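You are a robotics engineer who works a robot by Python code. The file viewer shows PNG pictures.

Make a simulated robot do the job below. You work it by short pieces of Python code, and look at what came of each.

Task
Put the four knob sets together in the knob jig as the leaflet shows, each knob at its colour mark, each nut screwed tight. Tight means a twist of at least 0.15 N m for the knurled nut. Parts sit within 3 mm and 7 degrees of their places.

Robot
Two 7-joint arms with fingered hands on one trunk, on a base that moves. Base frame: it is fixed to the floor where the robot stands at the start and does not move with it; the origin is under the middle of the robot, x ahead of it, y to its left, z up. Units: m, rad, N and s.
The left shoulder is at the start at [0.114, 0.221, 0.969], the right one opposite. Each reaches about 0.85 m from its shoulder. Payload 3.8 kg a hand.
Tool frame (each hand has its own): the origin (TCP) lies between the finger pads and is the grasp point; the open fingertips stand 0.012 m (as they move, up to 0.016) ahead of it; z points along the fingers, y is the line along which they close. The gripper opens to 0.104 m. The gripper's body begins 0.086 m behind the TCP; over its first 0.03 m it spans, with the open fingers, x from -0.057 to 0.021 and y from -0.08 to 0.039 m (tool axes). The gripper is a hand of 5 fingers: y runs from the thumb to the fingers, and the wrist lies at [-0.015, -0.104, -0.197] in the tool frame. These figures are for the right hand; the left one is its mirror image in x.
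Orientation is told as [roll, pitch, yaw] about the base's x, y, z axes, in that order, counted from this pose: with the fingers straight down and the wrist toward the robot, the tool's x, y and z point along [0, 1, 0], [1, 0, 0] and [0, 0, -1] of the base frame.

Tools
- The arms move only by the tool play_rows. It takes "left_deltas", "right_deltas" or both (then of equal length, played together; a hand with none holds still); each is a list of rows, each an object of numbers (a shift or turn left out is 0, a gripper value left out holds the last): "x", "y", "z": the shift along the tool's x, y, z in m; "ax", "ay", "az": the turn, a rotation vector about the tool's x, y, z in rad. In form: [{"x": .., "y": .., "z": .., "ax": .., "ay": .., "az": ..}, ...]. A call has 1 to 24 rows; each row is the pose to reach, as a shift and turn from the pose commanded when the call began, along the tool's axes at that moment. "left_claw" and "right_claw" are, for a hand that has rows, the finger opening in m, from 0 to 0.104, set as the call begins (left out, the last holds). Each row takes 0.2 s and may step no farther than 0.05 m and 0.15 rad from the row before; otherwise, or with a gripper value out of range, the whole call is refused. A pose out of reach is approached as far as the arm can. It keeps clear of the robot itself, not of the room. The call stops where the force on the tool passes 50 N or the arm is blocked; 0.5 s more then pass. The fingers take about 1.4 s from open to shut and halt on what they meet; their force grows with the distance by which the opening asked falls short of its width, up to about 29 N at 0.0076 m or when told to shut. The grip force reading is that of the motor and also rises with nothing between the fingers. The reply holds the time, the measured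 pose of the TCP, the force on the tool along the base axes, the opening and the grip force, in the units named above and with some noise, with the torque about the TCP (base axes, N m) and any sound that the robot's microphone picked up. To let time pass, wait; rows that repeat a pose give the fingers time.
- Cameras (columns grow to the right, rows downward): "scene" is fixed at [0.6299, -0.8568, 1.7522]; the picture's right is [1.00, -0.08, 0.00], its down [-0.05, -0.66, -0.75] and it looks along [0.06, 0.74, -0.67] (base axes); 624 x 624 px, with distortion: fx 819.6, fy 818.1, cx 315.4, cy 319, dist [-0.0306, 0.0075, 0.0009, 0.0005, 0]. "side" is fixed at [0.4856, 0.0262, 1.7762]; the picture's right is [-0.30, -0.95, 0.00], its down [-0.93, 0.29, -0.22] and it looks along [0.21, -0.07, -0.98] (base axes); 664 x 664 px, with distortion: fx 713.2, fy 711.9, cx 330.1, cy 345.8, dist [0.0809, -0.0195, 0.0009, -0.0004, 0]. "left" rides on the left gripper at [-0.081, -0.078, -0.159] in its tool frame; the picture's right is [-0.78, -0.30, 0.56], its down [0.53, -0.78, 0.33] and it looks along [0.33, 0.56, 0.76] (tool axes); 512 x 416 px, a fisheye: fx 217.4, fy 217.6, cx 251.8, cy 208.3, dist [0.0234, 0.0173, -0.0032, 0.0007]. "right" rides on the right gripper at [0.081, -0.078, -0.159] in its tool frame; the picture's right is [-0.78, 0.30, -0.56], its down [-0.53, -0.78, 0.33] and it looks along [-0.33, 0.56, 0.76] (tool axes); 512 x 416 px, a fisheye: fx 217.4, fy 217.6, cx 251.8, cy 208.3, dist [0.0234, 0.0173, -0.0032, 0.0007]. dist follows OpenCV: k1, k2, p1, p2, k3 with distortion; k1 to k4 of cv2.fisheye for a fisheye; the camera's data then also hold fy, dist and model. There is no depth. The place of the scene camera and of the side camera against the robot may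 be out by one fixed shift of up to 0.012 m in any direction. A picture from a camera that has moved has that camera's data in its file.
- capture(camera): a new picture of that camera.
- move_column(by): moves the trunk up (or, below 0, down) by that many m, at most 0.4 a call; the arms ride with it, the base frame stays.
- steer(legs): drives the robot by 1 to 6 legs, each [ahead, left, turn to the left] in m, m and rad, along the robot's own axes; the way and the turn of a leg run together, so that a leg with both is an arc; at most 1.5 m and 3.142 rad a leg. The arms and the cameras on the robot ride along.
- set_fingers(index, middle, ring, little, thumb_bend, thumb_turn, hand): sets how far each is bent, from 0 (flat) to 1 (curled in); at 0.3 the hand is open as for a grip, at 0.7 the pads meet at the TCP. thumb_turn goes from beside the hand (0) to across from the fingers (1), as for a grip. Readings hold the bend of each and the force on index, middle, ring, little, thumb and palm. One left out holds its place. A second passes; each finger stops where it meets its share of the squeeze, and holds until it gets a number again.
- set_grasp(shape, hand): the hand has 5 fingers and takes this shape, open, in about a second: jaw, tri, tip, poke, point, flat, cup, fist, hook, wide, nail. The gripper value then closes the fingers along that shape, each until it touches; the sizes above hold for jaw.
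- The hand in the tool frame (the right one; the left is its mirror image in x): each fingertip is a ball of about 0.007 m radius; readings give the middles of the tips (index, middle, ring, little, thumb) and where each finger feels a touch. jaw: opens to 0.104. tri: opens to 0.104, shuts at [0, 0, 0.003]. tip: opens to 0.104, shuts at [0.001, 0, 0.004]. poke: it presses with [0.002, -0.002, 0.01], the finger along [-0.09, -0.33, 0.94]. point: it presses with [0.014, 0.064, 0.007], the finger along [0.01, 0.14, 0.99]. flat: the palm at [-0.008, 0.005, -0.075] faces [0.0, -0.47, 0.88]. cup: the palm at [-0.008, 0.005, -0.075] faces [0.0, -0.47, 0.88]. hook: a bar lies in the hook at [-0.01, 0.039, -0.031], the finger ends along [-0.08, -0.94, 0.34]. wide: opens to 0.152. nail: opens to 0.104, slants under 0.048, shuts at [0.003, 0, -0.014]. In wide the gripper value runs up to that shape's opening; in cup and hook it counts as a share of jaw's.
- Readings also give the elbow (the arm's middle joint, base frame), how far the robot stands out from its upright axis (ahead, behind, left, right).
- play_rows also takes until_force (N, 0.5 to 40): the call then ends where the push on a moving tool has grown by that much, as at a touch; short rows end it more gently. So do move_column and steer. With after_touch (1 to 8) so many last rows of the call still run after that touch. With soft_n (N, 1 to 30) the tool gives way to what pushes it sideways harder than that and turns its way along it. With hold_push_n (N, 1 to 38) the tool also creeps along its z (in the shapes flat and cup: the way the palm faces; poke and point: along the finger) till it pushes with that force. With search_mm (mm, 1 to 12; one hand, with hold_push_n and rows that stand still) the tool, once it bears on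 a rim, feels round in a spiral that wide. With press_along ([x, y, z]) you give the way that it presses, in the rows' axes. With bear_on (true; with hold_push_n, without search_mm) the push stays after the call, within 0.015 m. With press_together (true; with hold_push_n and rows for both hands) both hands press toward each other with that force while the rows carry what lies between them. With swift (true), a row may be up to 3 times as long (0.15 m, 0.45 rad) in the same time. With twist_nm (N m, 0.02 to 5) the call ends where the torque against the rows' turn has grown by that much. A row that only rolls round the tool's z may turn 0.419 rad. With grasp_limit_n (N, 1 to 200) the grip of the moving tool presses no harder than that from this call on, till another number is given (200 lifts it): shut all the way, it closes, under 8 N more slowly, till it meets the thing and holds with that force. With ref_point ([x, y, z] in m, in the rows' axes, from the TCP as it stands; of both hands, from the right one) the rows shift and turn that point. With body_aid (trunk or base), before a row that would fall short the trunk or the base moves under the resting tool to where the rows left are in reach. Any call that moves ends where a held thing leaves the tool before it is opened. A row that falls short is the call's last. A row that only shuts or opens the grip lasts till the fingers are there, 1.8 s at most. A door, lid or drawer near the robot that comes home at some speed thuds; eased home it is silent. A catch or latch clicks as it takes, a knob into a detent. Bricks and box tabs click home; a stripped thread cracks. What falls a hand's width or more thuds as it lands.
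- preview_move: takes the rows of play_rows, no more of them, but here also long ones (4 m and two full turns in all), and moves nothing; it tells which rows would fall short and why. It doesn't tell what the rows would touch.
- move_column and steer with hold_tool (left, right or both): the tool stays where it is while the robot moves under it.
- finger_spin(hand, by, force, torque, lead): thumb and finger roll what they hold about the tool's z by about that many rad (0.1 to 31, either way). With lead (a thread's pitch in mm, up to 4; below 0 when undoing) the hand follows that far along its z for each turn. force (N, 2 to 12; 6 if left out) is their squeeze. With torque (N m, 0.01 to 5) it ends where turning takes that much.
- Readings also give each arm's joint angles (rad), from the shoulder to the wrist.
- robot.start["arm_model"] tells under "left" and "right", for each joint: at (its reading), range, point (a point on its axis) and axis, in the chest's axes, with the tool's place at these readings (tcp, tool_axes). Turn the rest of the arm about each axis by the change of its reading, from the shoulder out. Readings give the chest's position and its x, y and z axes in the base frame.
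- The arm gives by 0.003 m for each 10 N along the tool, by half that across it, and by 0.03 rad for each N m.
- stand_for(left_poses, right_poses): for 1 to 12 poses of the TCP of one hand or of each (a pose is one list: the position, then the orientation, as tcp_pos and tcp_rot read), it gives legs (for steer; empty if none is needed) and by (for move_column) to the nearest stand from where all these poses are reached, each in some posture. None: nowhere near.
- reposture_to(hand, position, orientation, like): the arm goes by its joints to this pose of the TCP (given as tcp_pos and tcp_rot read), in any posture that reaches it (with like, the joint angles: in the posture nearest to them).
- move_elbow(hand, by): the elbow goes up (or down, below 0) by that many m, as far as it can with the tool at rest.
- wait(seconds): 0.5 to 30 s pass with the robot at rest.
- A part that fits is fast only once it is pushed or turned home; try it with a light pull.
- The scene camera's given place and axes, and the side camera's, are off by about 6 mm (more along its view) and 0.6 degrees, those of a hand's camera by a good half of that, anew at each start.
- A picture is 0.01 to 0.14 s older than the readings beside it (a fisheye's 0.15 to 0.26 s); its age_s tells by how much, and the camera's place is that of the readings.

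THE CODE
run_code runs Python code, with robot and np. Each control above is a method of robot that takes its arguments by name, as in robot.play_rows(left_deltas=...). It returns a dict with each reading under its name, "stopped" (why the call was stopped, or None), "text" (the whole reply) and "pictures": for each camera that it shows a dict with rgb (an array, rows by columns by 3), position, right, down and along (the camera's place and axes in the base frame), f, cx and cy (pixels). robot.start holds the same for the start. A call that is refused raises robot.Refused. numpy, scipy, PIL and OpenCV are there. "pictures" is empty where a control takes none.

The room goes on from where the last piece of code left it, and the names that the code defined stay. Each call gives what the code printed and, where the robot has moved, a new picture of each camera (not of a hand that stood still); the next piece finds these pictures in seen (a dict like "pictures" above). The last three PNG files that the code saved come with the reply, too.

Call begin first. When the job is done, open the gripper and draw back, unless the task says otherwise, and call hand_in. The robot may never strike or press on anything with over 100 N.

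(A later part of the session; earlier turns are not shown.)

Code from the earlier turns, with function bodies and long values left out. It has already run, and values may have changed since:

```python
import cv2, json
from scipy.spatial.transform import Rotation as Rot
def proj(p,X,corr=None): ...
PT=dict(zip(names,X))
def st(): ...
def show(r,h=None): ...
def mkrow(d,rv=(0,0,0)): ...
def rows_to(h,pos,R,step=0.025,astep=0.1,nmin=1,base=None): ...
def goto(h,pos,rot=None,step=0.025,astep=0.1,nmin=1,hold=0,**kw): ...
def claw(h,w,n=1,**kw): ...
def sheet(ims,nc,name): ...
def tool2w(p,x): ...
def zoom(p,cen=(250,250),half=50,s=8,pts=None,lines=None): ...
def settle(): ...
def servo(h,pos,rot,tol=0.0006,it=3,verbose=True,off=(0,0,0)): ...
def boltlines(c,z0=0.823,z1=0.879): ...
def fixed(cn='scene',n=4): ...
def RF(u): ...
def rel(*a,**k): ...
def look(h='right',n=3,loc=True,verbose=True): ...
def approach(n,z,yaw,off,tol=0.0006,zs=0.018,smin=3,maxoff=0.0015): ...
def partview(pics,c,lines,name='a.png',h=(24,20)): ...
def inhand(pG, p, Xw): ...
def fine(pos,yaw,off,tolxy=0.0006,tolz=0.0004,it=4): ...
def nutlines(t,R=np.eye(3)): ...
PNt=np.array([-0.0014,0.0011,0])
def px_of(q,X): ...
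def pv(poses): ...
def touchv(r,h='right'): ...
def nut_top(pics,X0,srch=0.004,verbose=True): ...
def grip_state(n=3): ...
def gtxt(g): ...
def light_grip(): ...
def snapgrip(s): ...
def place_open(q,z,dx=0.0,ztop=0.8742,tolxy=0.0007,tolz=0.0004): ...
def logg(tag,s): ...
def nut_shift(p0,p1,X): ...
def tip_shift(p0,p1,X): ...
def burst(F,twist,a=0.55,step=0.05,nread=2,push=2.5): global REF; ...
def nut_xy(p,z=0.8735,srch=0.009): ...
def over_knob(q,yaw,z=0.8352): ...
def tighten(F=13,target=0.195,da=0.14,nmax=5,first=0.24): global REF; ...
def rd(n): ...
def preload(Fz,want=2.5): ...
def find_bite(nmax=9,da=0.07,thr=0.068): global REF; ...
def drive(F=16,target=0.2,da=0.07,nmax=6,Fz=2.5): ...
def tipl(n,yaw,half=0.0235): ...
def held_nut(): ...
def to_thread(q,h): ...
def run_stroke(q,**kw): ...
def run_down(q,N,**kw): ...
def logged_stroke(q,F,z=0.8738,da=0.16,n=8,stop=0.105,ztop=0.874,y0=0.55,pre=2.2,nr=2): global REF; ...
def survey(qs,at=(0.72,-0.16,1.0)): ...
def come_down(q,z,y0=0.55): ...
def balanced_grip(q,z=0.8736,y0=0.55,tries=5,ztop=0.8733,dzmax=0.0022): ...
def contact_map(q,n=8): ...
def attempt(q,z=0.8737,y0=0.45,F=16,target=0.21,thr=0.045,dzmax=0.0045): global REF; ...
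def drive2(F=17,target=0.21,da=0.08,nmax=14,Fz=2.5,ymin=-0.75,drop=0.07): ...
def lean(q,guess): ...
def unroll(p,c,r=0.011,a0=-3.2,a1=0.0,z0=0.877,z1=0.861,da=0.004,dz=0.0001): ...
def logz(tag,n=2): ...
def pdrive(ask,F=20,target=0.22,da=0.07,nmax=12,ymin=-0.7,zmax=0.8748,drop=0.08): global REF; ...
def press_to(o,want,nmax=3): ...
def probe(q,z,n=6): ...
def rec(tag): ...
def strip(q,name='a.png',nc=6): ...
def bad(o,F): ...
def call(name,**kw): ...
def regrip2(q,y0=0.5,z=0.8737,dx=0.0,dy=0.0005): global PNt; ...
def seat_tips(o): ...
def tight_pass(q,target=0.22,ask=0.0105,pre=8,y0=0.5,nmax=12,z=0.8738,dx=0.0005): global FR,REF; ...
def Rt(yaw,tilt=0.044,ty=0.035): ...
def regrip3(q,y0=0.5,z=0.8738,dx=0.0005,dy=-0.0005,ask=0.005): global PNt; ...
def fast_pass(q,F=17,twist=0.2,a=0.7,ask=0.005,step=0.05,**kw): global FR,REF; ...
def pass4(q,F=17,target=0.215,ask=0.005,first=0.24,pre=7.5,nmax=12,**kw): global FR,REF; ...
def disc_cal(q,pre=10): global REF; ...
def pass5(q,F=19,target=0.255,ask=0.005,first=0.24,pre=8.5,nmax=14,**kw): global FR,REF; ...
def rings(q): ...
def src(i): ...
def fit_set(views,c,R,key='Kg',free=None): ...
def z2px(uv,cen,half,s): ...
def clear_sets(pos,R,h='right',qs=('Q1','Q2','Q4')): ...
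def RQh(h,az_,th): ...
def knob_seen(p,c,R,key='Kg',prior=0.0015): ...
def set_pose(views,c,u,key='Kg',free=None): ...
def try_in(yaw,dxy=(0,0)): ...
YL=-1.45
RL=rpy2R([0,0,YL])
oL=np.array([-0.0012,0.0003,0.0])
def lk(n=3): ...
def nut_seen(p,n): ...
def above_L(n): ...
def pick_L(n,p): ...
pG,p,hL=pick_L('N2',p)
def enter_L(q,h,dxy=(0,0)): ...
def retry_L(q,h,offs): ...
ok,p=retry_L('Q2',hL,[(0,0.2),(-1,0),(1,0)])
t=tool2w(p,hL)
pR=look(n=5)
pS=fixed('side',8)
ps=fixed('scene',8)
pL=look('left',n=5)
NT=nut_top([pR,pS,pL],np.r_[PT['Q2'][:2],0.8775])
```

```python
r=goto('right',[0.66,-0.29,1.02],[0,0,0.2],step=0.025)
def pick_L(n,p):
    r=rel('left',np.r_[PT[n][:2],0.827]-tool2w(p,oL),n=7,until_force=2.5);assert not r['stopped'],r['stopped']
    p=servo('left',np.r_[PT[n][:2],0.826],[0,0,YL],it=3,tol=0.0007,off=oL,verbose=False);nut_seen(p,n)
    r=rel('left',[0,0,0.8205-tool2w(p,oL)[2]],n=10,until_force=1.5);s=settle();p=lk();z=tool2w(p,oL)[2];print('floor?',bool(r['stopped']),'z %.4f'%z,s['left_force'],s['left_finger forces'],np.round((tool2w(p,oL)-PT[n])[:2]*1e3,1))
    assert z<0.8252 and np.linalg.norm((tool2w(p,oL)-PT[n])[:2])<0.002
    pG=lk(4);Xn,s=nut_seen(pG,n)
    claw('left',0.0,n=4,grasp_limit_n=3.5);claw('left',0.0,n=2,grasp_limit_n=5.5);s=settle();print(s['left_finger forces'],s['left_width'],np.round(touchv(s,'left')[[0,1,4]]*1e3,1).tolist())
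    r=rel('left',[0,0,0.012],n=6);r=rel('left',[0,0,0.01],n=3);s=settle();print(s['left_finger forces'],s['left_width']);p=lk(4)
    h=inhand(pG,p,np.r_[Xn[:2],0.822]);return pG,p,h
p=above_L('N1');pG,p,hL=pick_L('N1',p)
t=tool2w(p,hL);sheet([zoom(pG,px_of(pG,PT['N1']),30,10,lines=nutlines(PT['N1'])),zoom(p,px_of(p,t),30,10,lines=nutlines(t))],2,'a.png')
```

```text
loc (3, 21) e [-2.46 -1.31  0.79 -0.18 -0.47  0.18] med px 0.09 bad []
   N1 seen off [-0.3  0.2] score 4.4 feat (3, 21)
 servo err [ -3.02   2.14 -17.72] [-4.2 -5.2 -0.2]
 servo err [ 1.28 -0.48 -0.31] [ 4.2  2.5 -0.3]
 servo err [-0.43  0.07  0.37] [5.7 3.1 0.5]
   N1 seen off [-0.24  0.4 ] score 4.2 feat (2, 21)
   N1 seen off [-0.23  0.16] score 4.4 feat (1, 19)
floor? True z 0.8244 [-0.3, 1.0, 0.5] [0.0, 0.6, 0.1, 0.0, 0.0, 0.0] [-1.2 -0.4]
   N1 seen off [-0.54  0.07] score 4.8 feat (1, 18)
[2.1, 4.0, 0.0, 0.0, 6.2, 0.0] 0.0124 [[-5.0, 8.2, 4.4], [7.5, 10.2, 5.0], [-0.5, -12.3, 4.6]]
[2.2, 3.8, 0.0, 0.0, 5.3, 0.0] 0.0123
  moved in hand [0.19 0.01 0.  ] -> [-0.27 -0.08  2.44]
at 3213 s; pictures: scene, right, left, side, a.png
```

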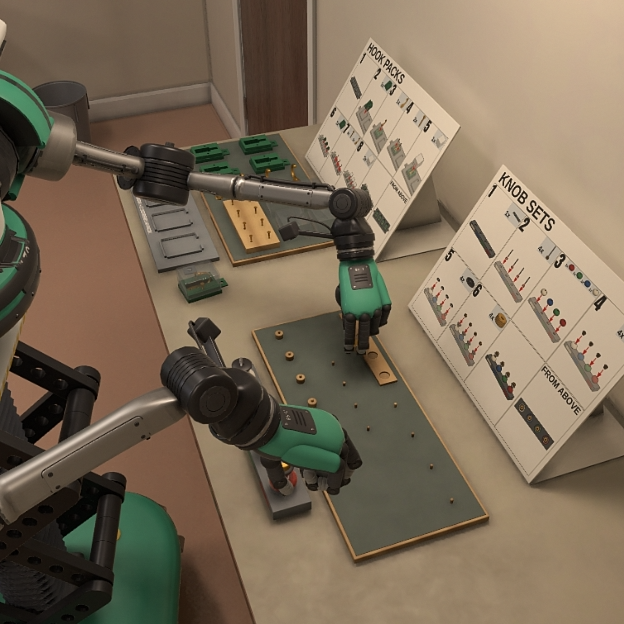

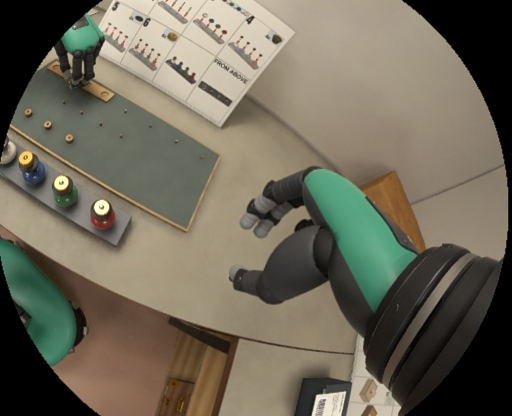

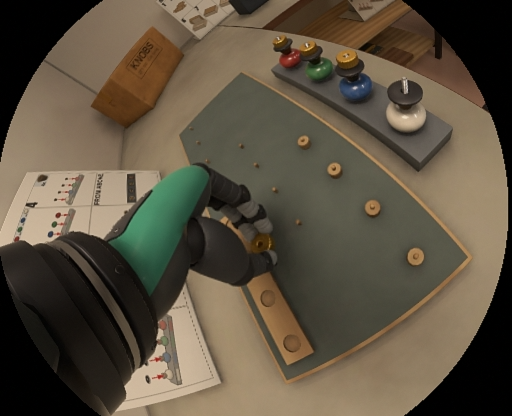

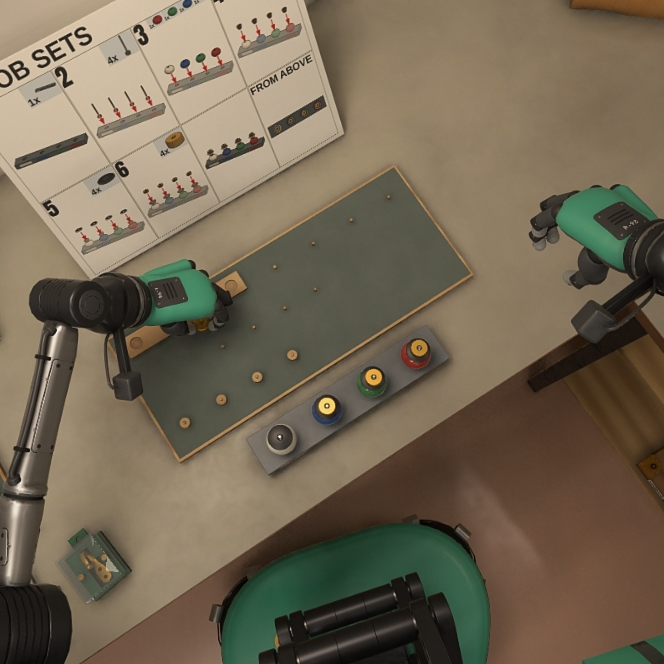

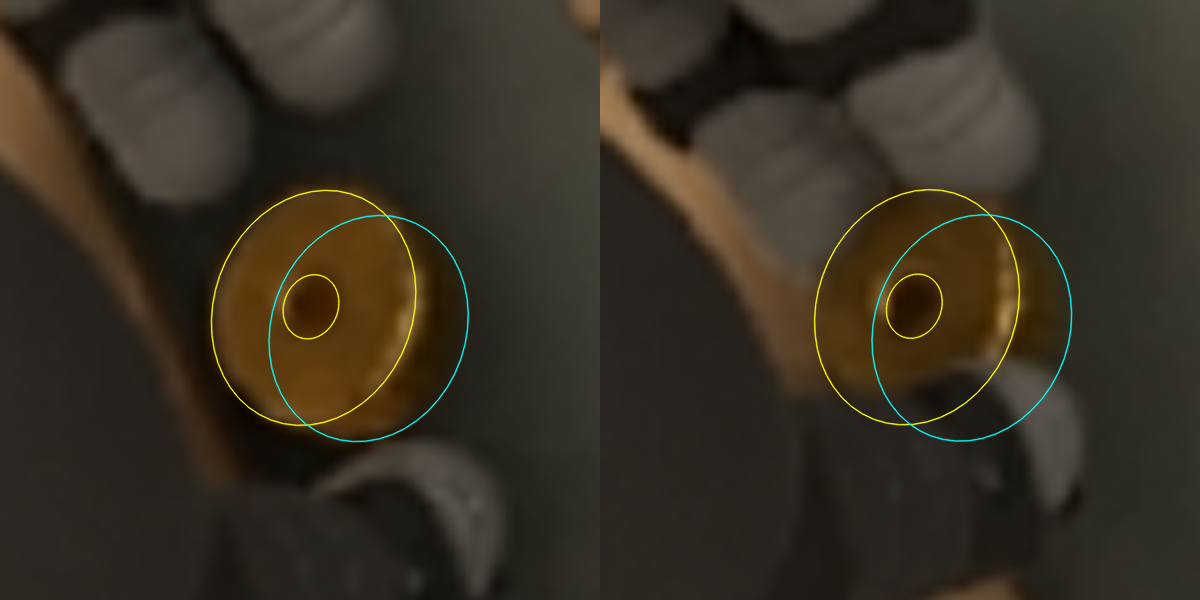

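```python
import inspect
s=settle();show(s)
pS=fixed('side');ps=fixed('scene');pL=lk(2)
from PIL import Image
im=pS['rgb'].copy()
uv=proj(pS,np.array([0.715,-0.07,0.8115]),pS['corr']);cv2.circle(im,(int(uv[0]),int(uv[1])),9,(255,0,0),1)
Image.fromarray(im).resize((1328,1328)).save('a.png')
```

```text
t=3213.5 stopped=None
 left pos [0.7571 0.1212 0.8474] rot [-0.004  0.005 -1.453] F [0.8, -0.4, -1.0] M [-0.01, -0.05, -0.02] w 0.0117 gf 4.8 ff [1.9, 4.1, 0.1, 0.0, 5.6, 0.0] q [ 1.06  0.4  -0.85  1.13  1.4  -1.31 -1.01]
 right pos [ 0.6626 -0.2894  1.0209] rot [ 0.    -0.003  0.192] F [0.0, 0.5, 0.6] M [0.01, 0.0, -0.01] w 0.0345 gf 0.1 ff [0.0, 0.0, 0.0, 0.0, 0.0, 0.1] q [ 1.08  1.5  -0.83  2.05 -1.77  1.11 -2.76]
at 3214 s; pictures: scene, side, a.png
```

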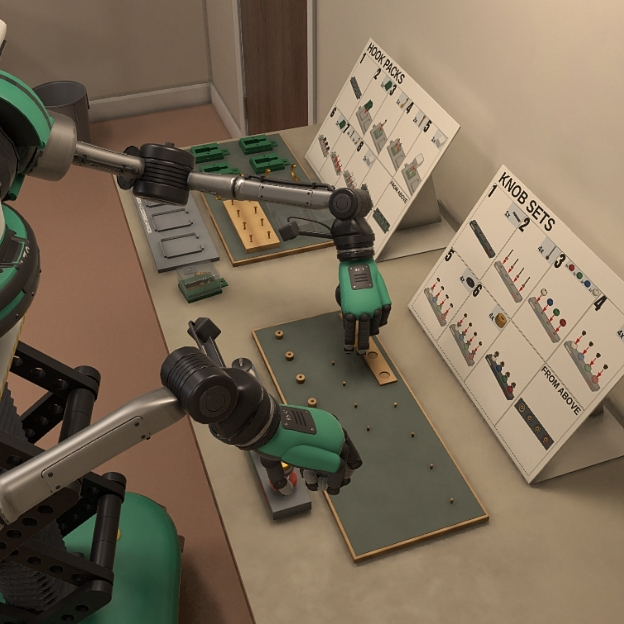

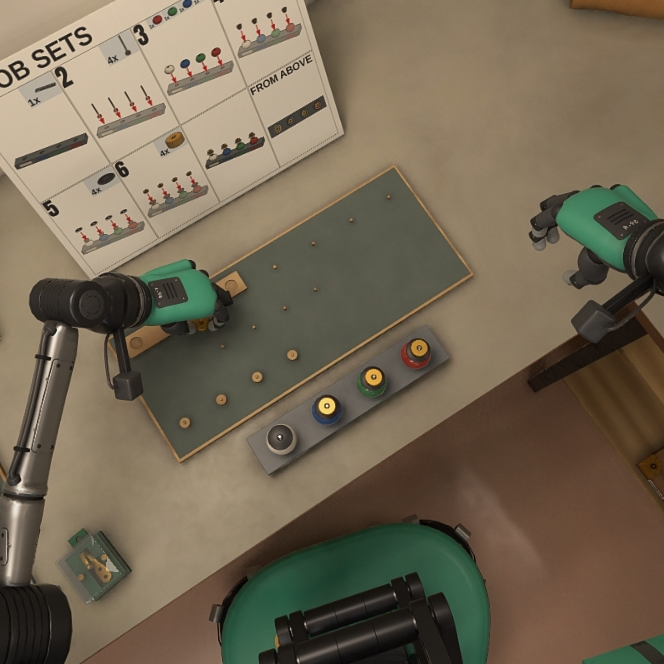

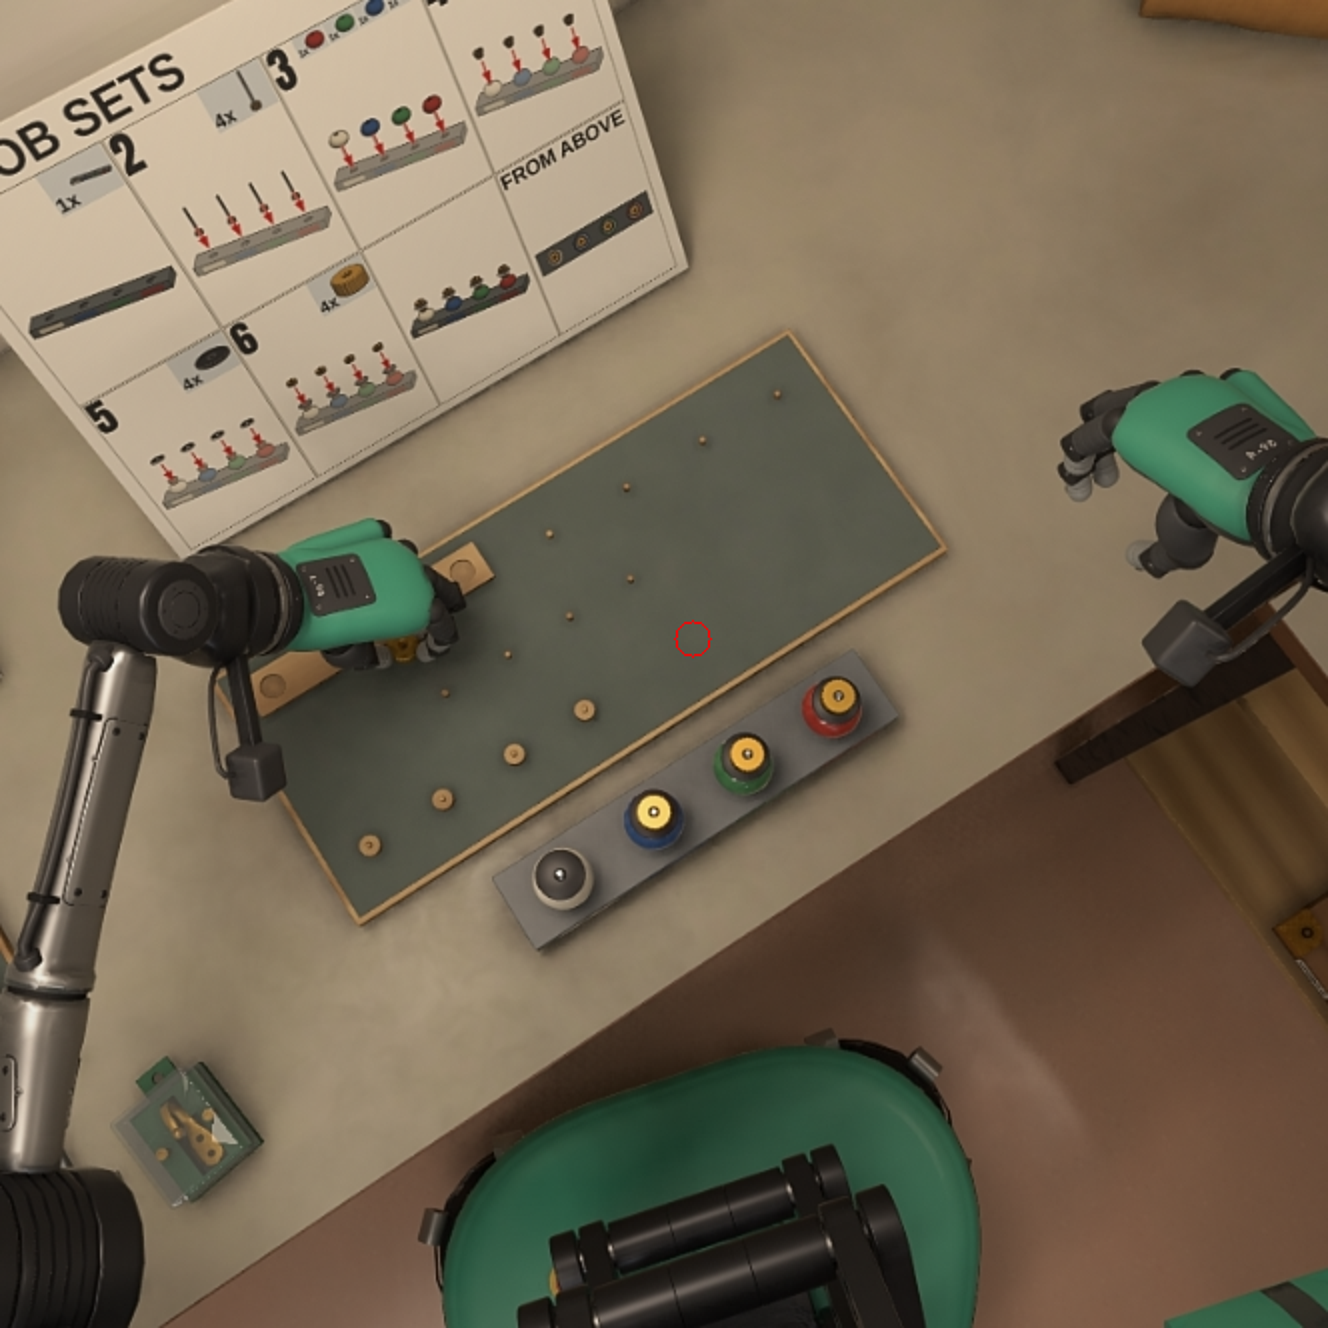

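```python
r=rel('left',[0,0,0.02],n=5)
d,rv,n=rows_to('left',np.array([0.715,-0.07,0.868]),RL,0.5,0.1,1)
d2,rv2,n=rows_to('left',np.array([0.715,-0.07,0.824]),RL,0.5,0.1,1)
print(robot.preview_move(left_deltas=[mkrow(d*0.5,rv*0.5),mkrow(d,rv),mkrow(d2,rv2)])['text'])
show(settle(),'left')
```

```text
every row is in reach
left fingertips at the last pose, as now bent (base frame): [[0.708, -0.085, 0.821], [0.726, -0.084, 0.821], [0.739, -0.063, 0.889], [0.751, -0.06, 0.894], [0.712, -0.056, 0.822]]
t=3215.3 stopped=None
 left pos [0.76   0.1212 0.8669] rot [-0.004  0.005 -1.453] F [0.5, -0.2, -0.5] M [0.0, 0.0, 0.0] w 0.0142 gf 4.9 ff [1.7, 4.5, 0.0, 0.0, 5.8, 0.0] q [ 1.08  0.41 -0.84  1.16  1.41 -1.35 -0.98]
at 3215 s; pictures: scene, left, side
```

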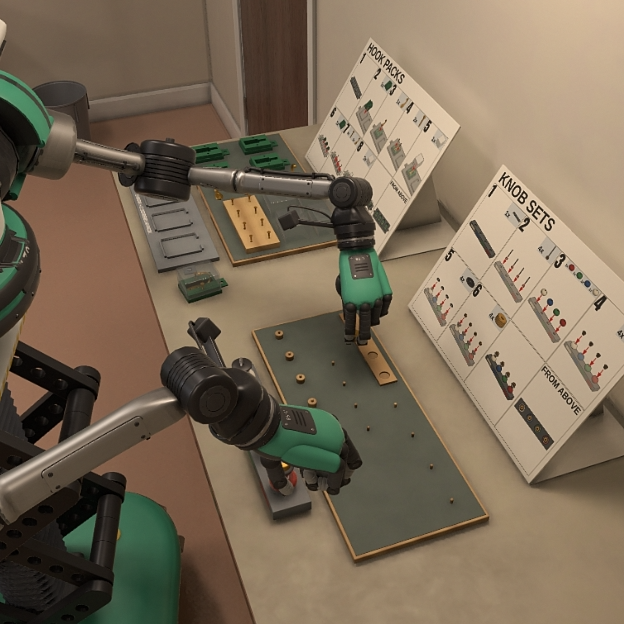

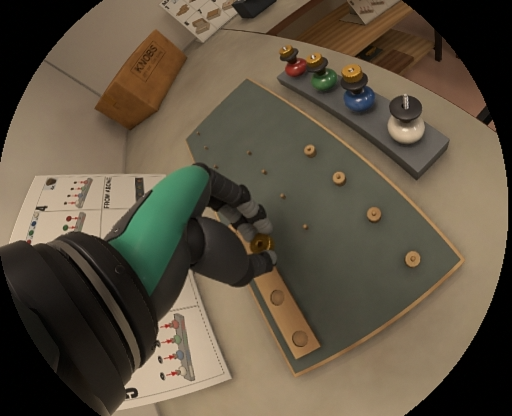

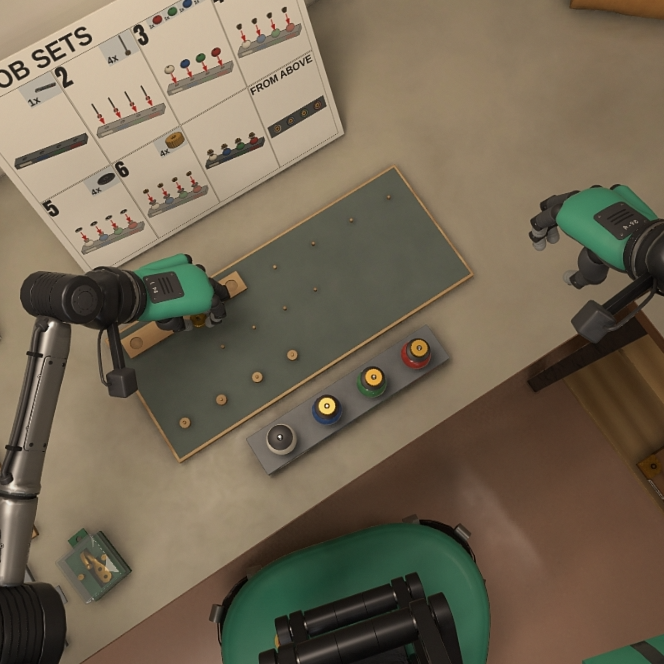

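```python
r=goto('left',np.array([0.718,-0.07,0.866]),RL,step=0.012);s=settle();print(s['left_finger forces'],s['left_width'])
r=goto('left',np.array([0.718,-0.07,0.840]),RL,step=0.006);s=settle();p=lk(3);print(tool2w(p,hL),p['nfeat'],s['left_finger forces'],s['left_force'],np.round(Rot.from_matrix(RL@p['vt'][1].T).as_rotvec(),3))
t=tool2w(p,hL);partview([p,fixed('scene')],t,nutlines(t),h=(30,24))
```

```text
[1.6, 3.6, 0.0, 0.0, 4.6, 0.0] 0.0124
[ 0.7198 -0.0689  0.838 ] (2, 0) [2.0, 4.5, 0.0, 0.0, 5.4, 0.0] [-0.1, -0.7, -1.3] [-0.003  0.003 -0.005]
at 3222 s; pictures: scene, left, side, a.png
```

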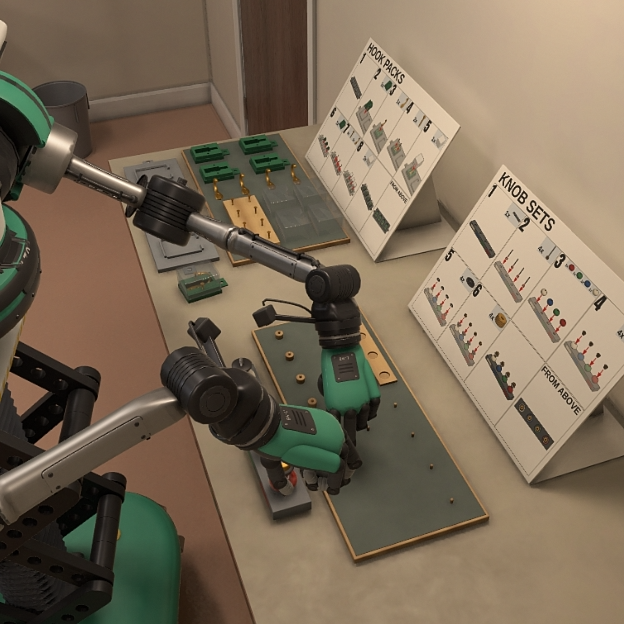

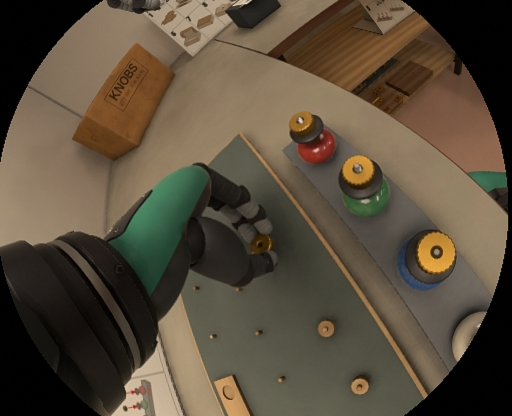

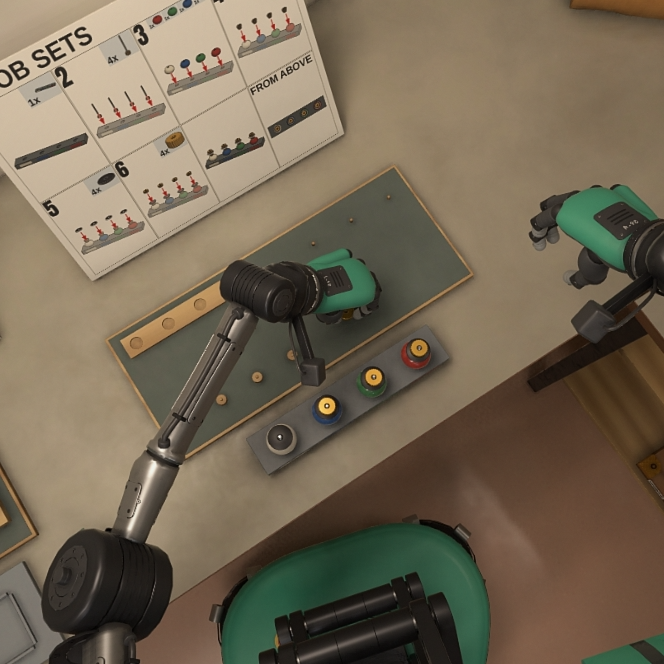

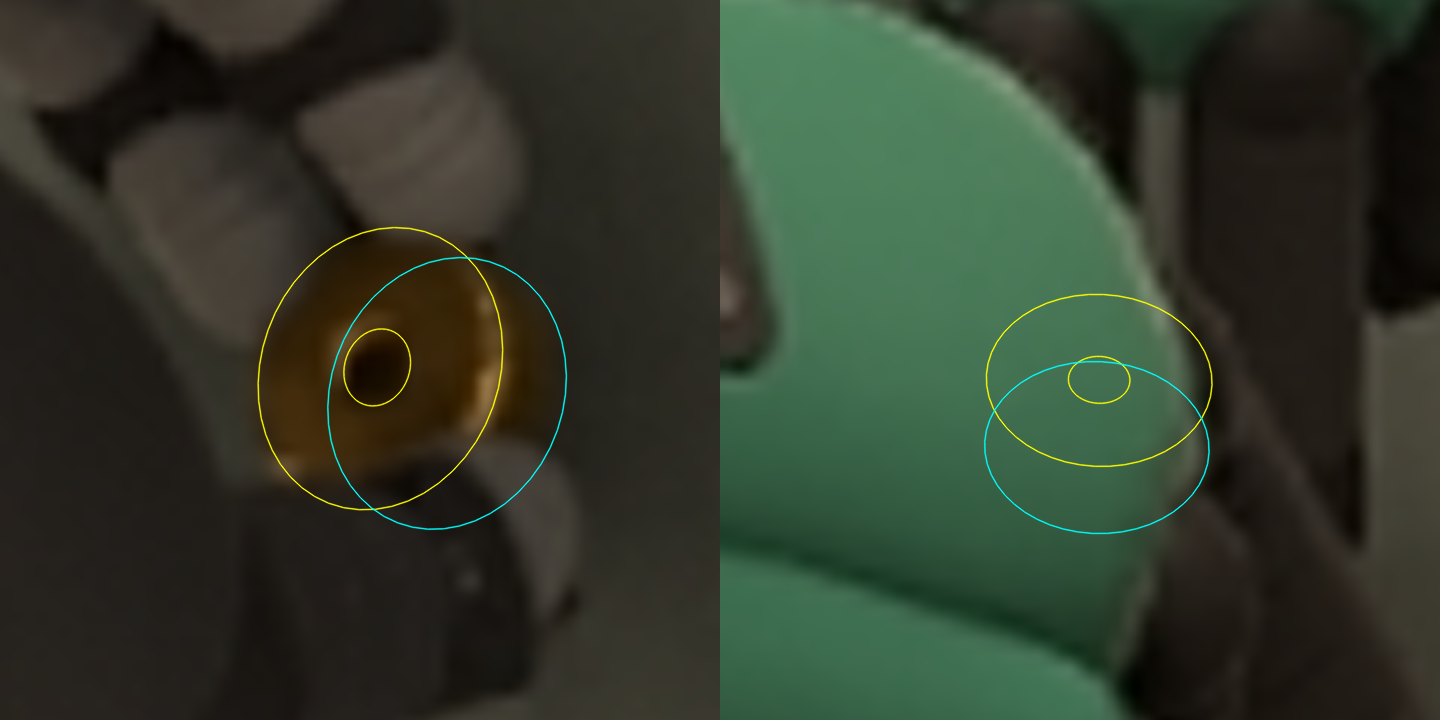

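```python
r=rel('left',[0,0,-0.010],n=5,until_force=2.0);print(r['stopped'])
r=rel('left',[0,0,-0.010],n=12,until_force=1.5);s=settle();p=lk(3);t=tool2w(p,hL);print(r['stopped'],t,s['left_force'],s['left_finger forces'],s['left_tcp_pos'])
assert t[2]<0.8245
claw('left',0.0,n=2,grasp_limit_n=2.5);claw('left',0.033,n=3);s=settle();print(s['left_force'],s['left_finger forces'])
r=rel('left',[0,0,0.015],n=5);r=rel('left',[0,0,0.04],n=4);settle()
p=lk(3);NT=nut_top([p,fixed('side',6)],np.r_[t[:2],0.822])
partview([p,fixed('side')],NT,nutlines(NT),h=(30,24))
```

```text
None
stopped in row 10 (left hand): the force on the tool changed by as much as was asked; the commanded pose now lies on the row's line, as far along as the tool got [ 0.7185 -0.0696  0.8227] [-0.3, 0.3, 1.0] [1.7, 4.5, 0.0, 0.1, 7.2, 0.0] [0.7173, -0.0688, 0.8245]
[0.4, -0.2, 0.1] [0.0, 0.0, 0.0, 0.1, 0.1, 0.1]
  nut top [ 0.7195 -0.0705  0.8214] [('left', [0.21, 0.1], 10.9, np.float64(4.9)), ('side', [-0.21, -0.16], 10.5, np.float64(6.3))]
at 3232 s; pictures: scene, left, side, a.png
```

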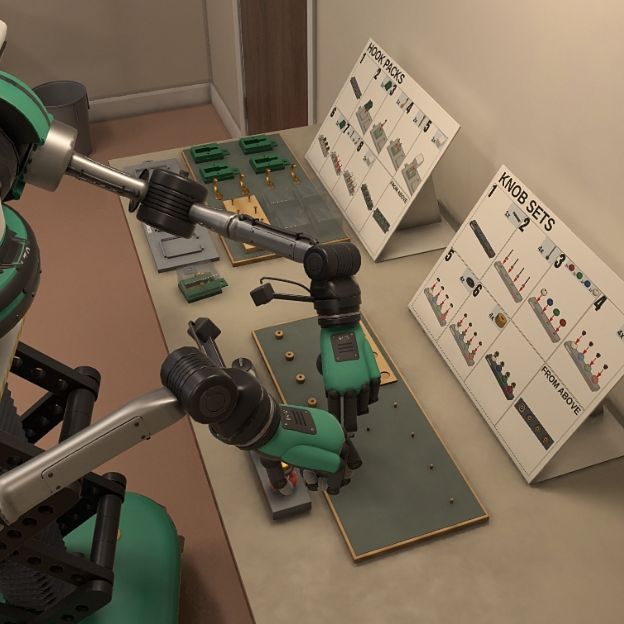

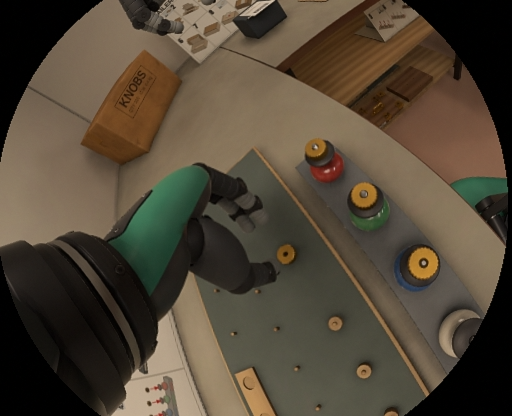

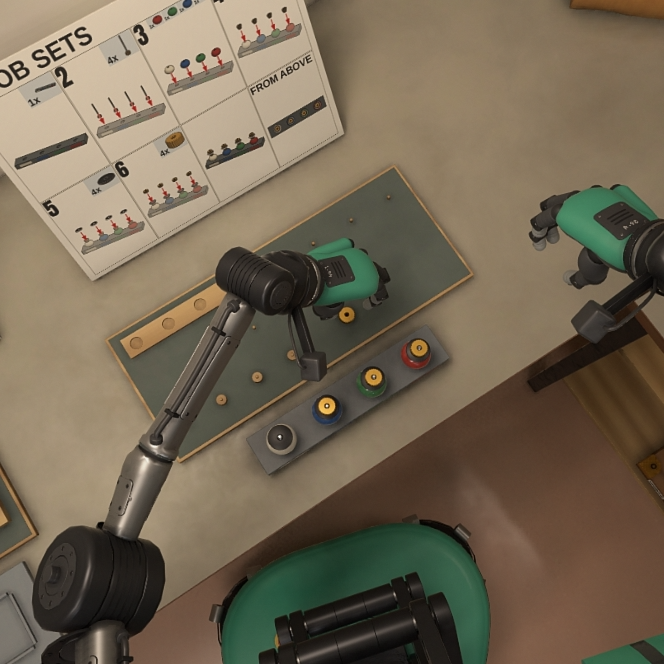

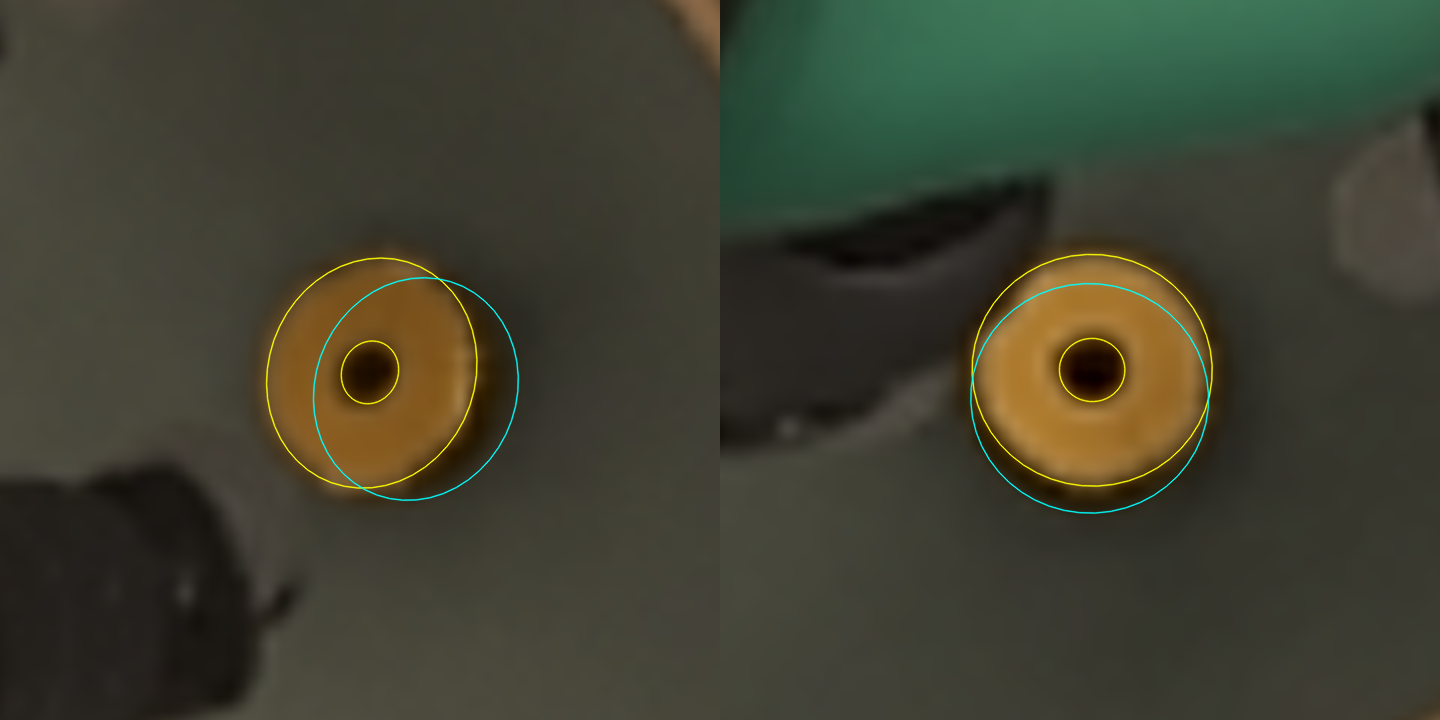

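```python
goto('left',[0.72,-0.06,0.95],[0,0,YL],step=0.02)
goto('left',[0.70,0.15,1.02],[0,0,-1.0],step=0.025,astep=0.1)
goto('left',[0.64,0.33,1.08],[0,0,-0.25],step=0.025,astep=0.1)
goto('right',[0.72,-0.07,0.93],[0,0,0.45],step=0.025,astep=0.1,right_claw=0.032);settle()
pR=look(n=5);NT=nut_top([pR,fixed('side',6),fixed('scene',6)],np.array([0.7195,-0.0705,0.822]))
for q in ['Q2','Q1']:
    print(q,pv([(np.r_[PT[q][:2],0.92],Rt(0.55)),(np.r_[PT[q][:2],0.876],Rt(0.55))]+[(np.r_[PT[q][:2],0.876],Rt(y)) for y in [0.2,-0.2,-0.5,-0.85]]))
show(st())
```

```text
loc (3, 65) e [ 0.73 -0.    0.83  0.59  3.07 -0.05] med px 0.03 bad []
  nut top [ 0.7193 -0.0705  0.8219] [('right', [-0.11, 0.04], 10.5, np.float64(6.1)), ('side', [-0.03, -0.06], 10.4, np.float64(7.3)), ('scene', [0.1, -0.01], 10.6, np.float64(6.6))]
Q2 every row is in reach
Q1 every row is in reach
t=3240.9 stopped=None
 left pos [0.6406 0.3279 1.08  ] rot [ 0.005  0.001 -0.25 ] F [0.1, 0.0, -1.2] M [-0.05, 0.04, -0.02] w 0.0337 gf 0.1 ff [0.1, 0.0, 0.1, 0.1, 0.1, 0.0] q [ 0.85  1.26 -0.32  2.15  1.31 -1.49  0.44]
 right pos [ 0.7216 -0.0687  0.9293] rot [-0.003 -0.002  0.448] F [0.4, 0.1, 0.2] M [0.0, 0.02, 0.0] w 0.0336 gf 0.1 ff [0.1, 0.1, 0.0, 0.0, 0.0, 0.0] q [ 1.12  0.82 -1.04  1.88 -2.21  1.2  -2.64]
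at 3241 s; pictures: scene, right, left, side
```

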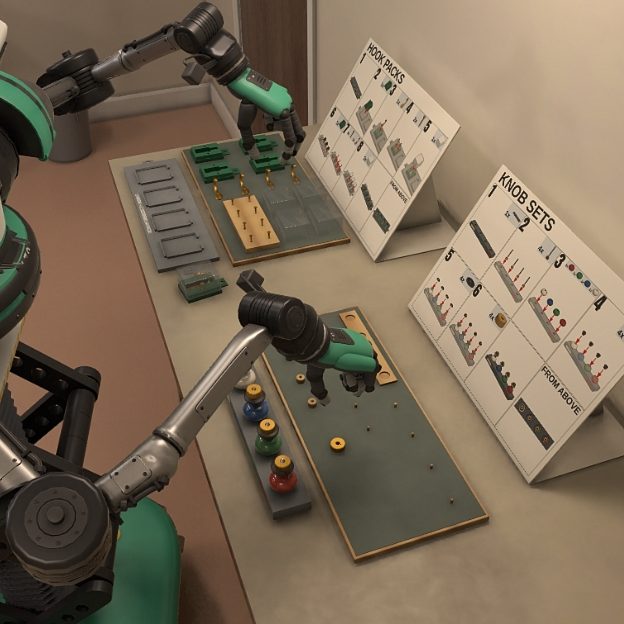

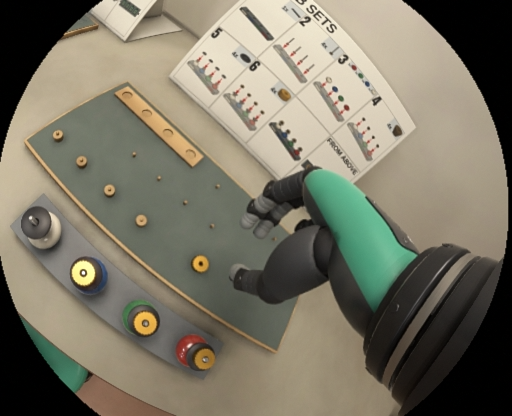

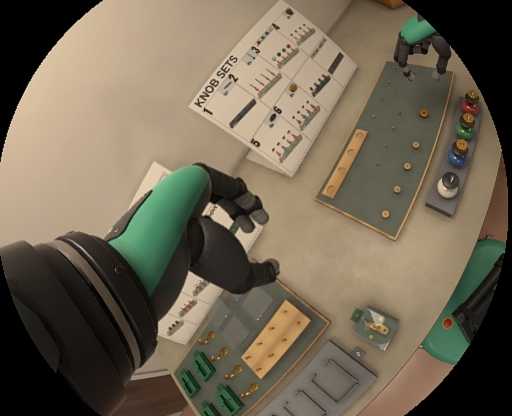

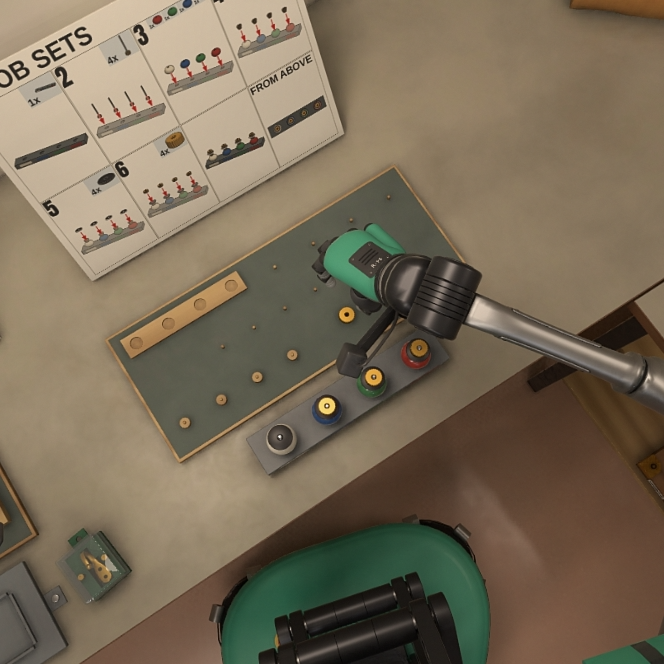

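```python
PT['N1']=np.array([0.7193,-0.0705,0.822])
p=approach('N1',0.8265,0.45,PNt,smin=2,tol=0.001)
assert p is not None
pG=fine([PT['N1'][0],PT['N1'][1],0.8238],0.45,PNt,tolz=0.0004)
s=settle();print(s['right_force'],s['right_finger forces'])
partview([pG,fixed('scene')],PT['N1'],nutlines(PT['N1']),h=(30,24))
```

```text
above N1 seen off [-0.   -0.06] [10.8] score 5.5
  near N1 seen off [0.04 0.3 ] [10.8] score 5.2
 servo err [-0.01  0.4  -0.21] [0.2 2.6 1.1]
  at N1 seen off [-0.02 -0.01] [11.] score 5.1
  fine [-0.01  0.4  -2.91]
  fine [-0.19  0.3  -0.43]
  fine [ 0.56 -0.78 -0.03]
  fine [0.6  0.37 0.19]
  fine [-0.76  0.49  0.63]
[0.3, 0.1, -1.3] [0.0, 0.0, 0.0, 0.0, 0.0, 0.1]
at 3251 s; pictures: scene, right, side, a.png
```

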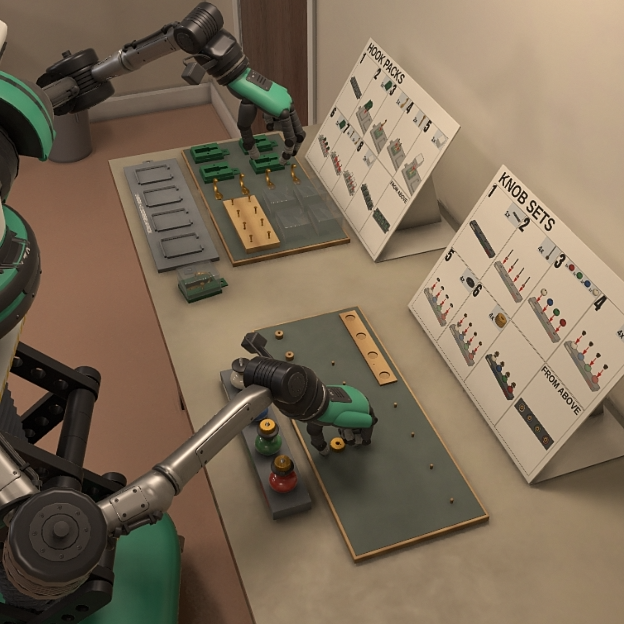

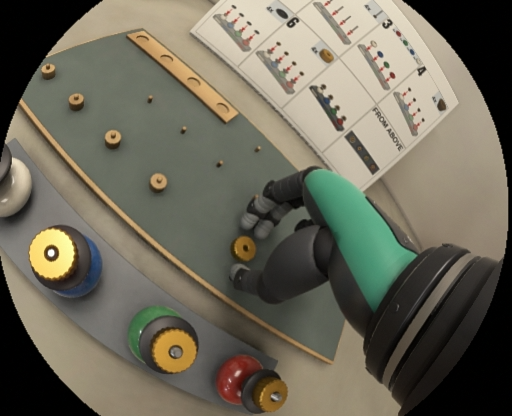

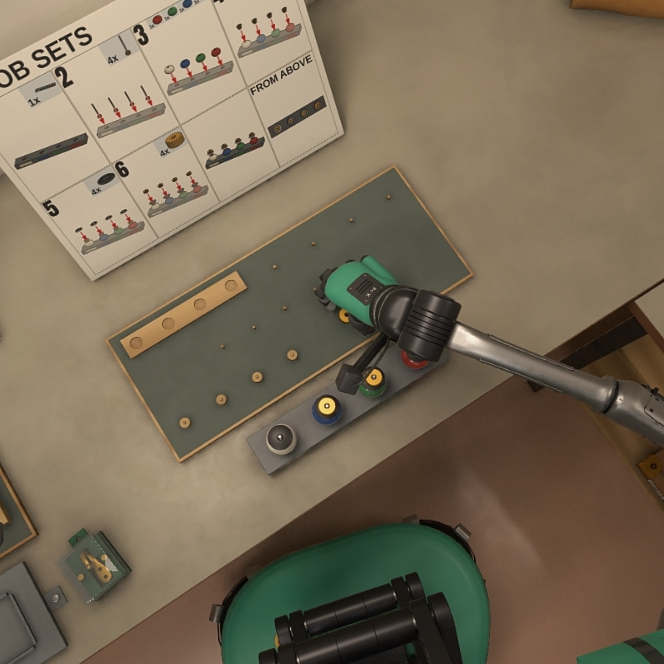

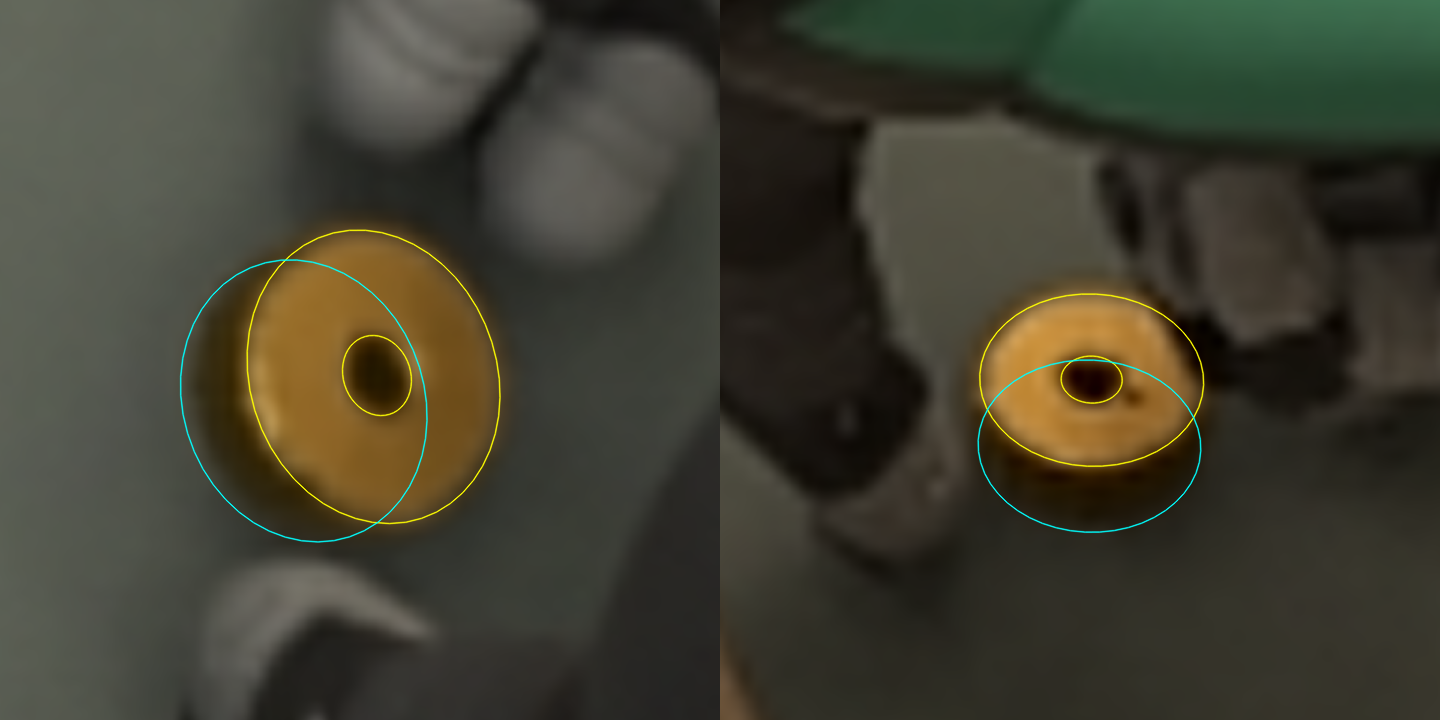

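```python
pG=look(n=4,verbose=False)
claw('right',0.0,n=4,grasp_limit_n=3.5);claw('right',0.0,n=2,grasp_limit_n=5.5);print(gtxt(grip_state(2)),st()['right_force'])
r=rel('right',[0,0,0.012],n=6);r=rel('right',[0,0,0.012],n=3);print(gtxt(grip_state(2)));p=look(n=4,verbose=False)
hN=inhand(pG,p,PT['N1']);t=tool2w(p,hN);partview([p,fixed('scene')],t,nutlines(t),h=(30,24))
```

```text
dz [-0.5 -0.6  1.7] tipz [4.2 4.6 2.3] cen [ 2.  -1.2] rad 16.5 f [2.6, 2.3, 5.1] [0.0, -0.3, 0.6]
STOPPED stopped in row 3 (right hand): the held thing left the tool; the commanded pose is now the measured one
Traceback (most recent call last):
  File "code322", line 3, in <module>
    r=rel('right',[0,0,0.012],n=6);r=rel('right',[0,0,0.012],n=3);print(gtxt(grip_state(2)));p=look(n=4,verbose=False)
                                                                        ~~~~^^^^^^^^^^^^^^^
  File "code207", line 10, in gtxt
    def gtxt(g): return 'dz %s tipz %s cen %s rad %.1f f %s'%(np.round(g['dz']*1e3,1),np.round(g['tz']*1e3,1),np.round(g['cen']*1e3,1),g['rad']*1e3,g['f'])
                                                                       ~^^^^^^
TypeError: 'NoneType' object is not subscriptable
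at 3258 s; pictures: scene, right, side
```

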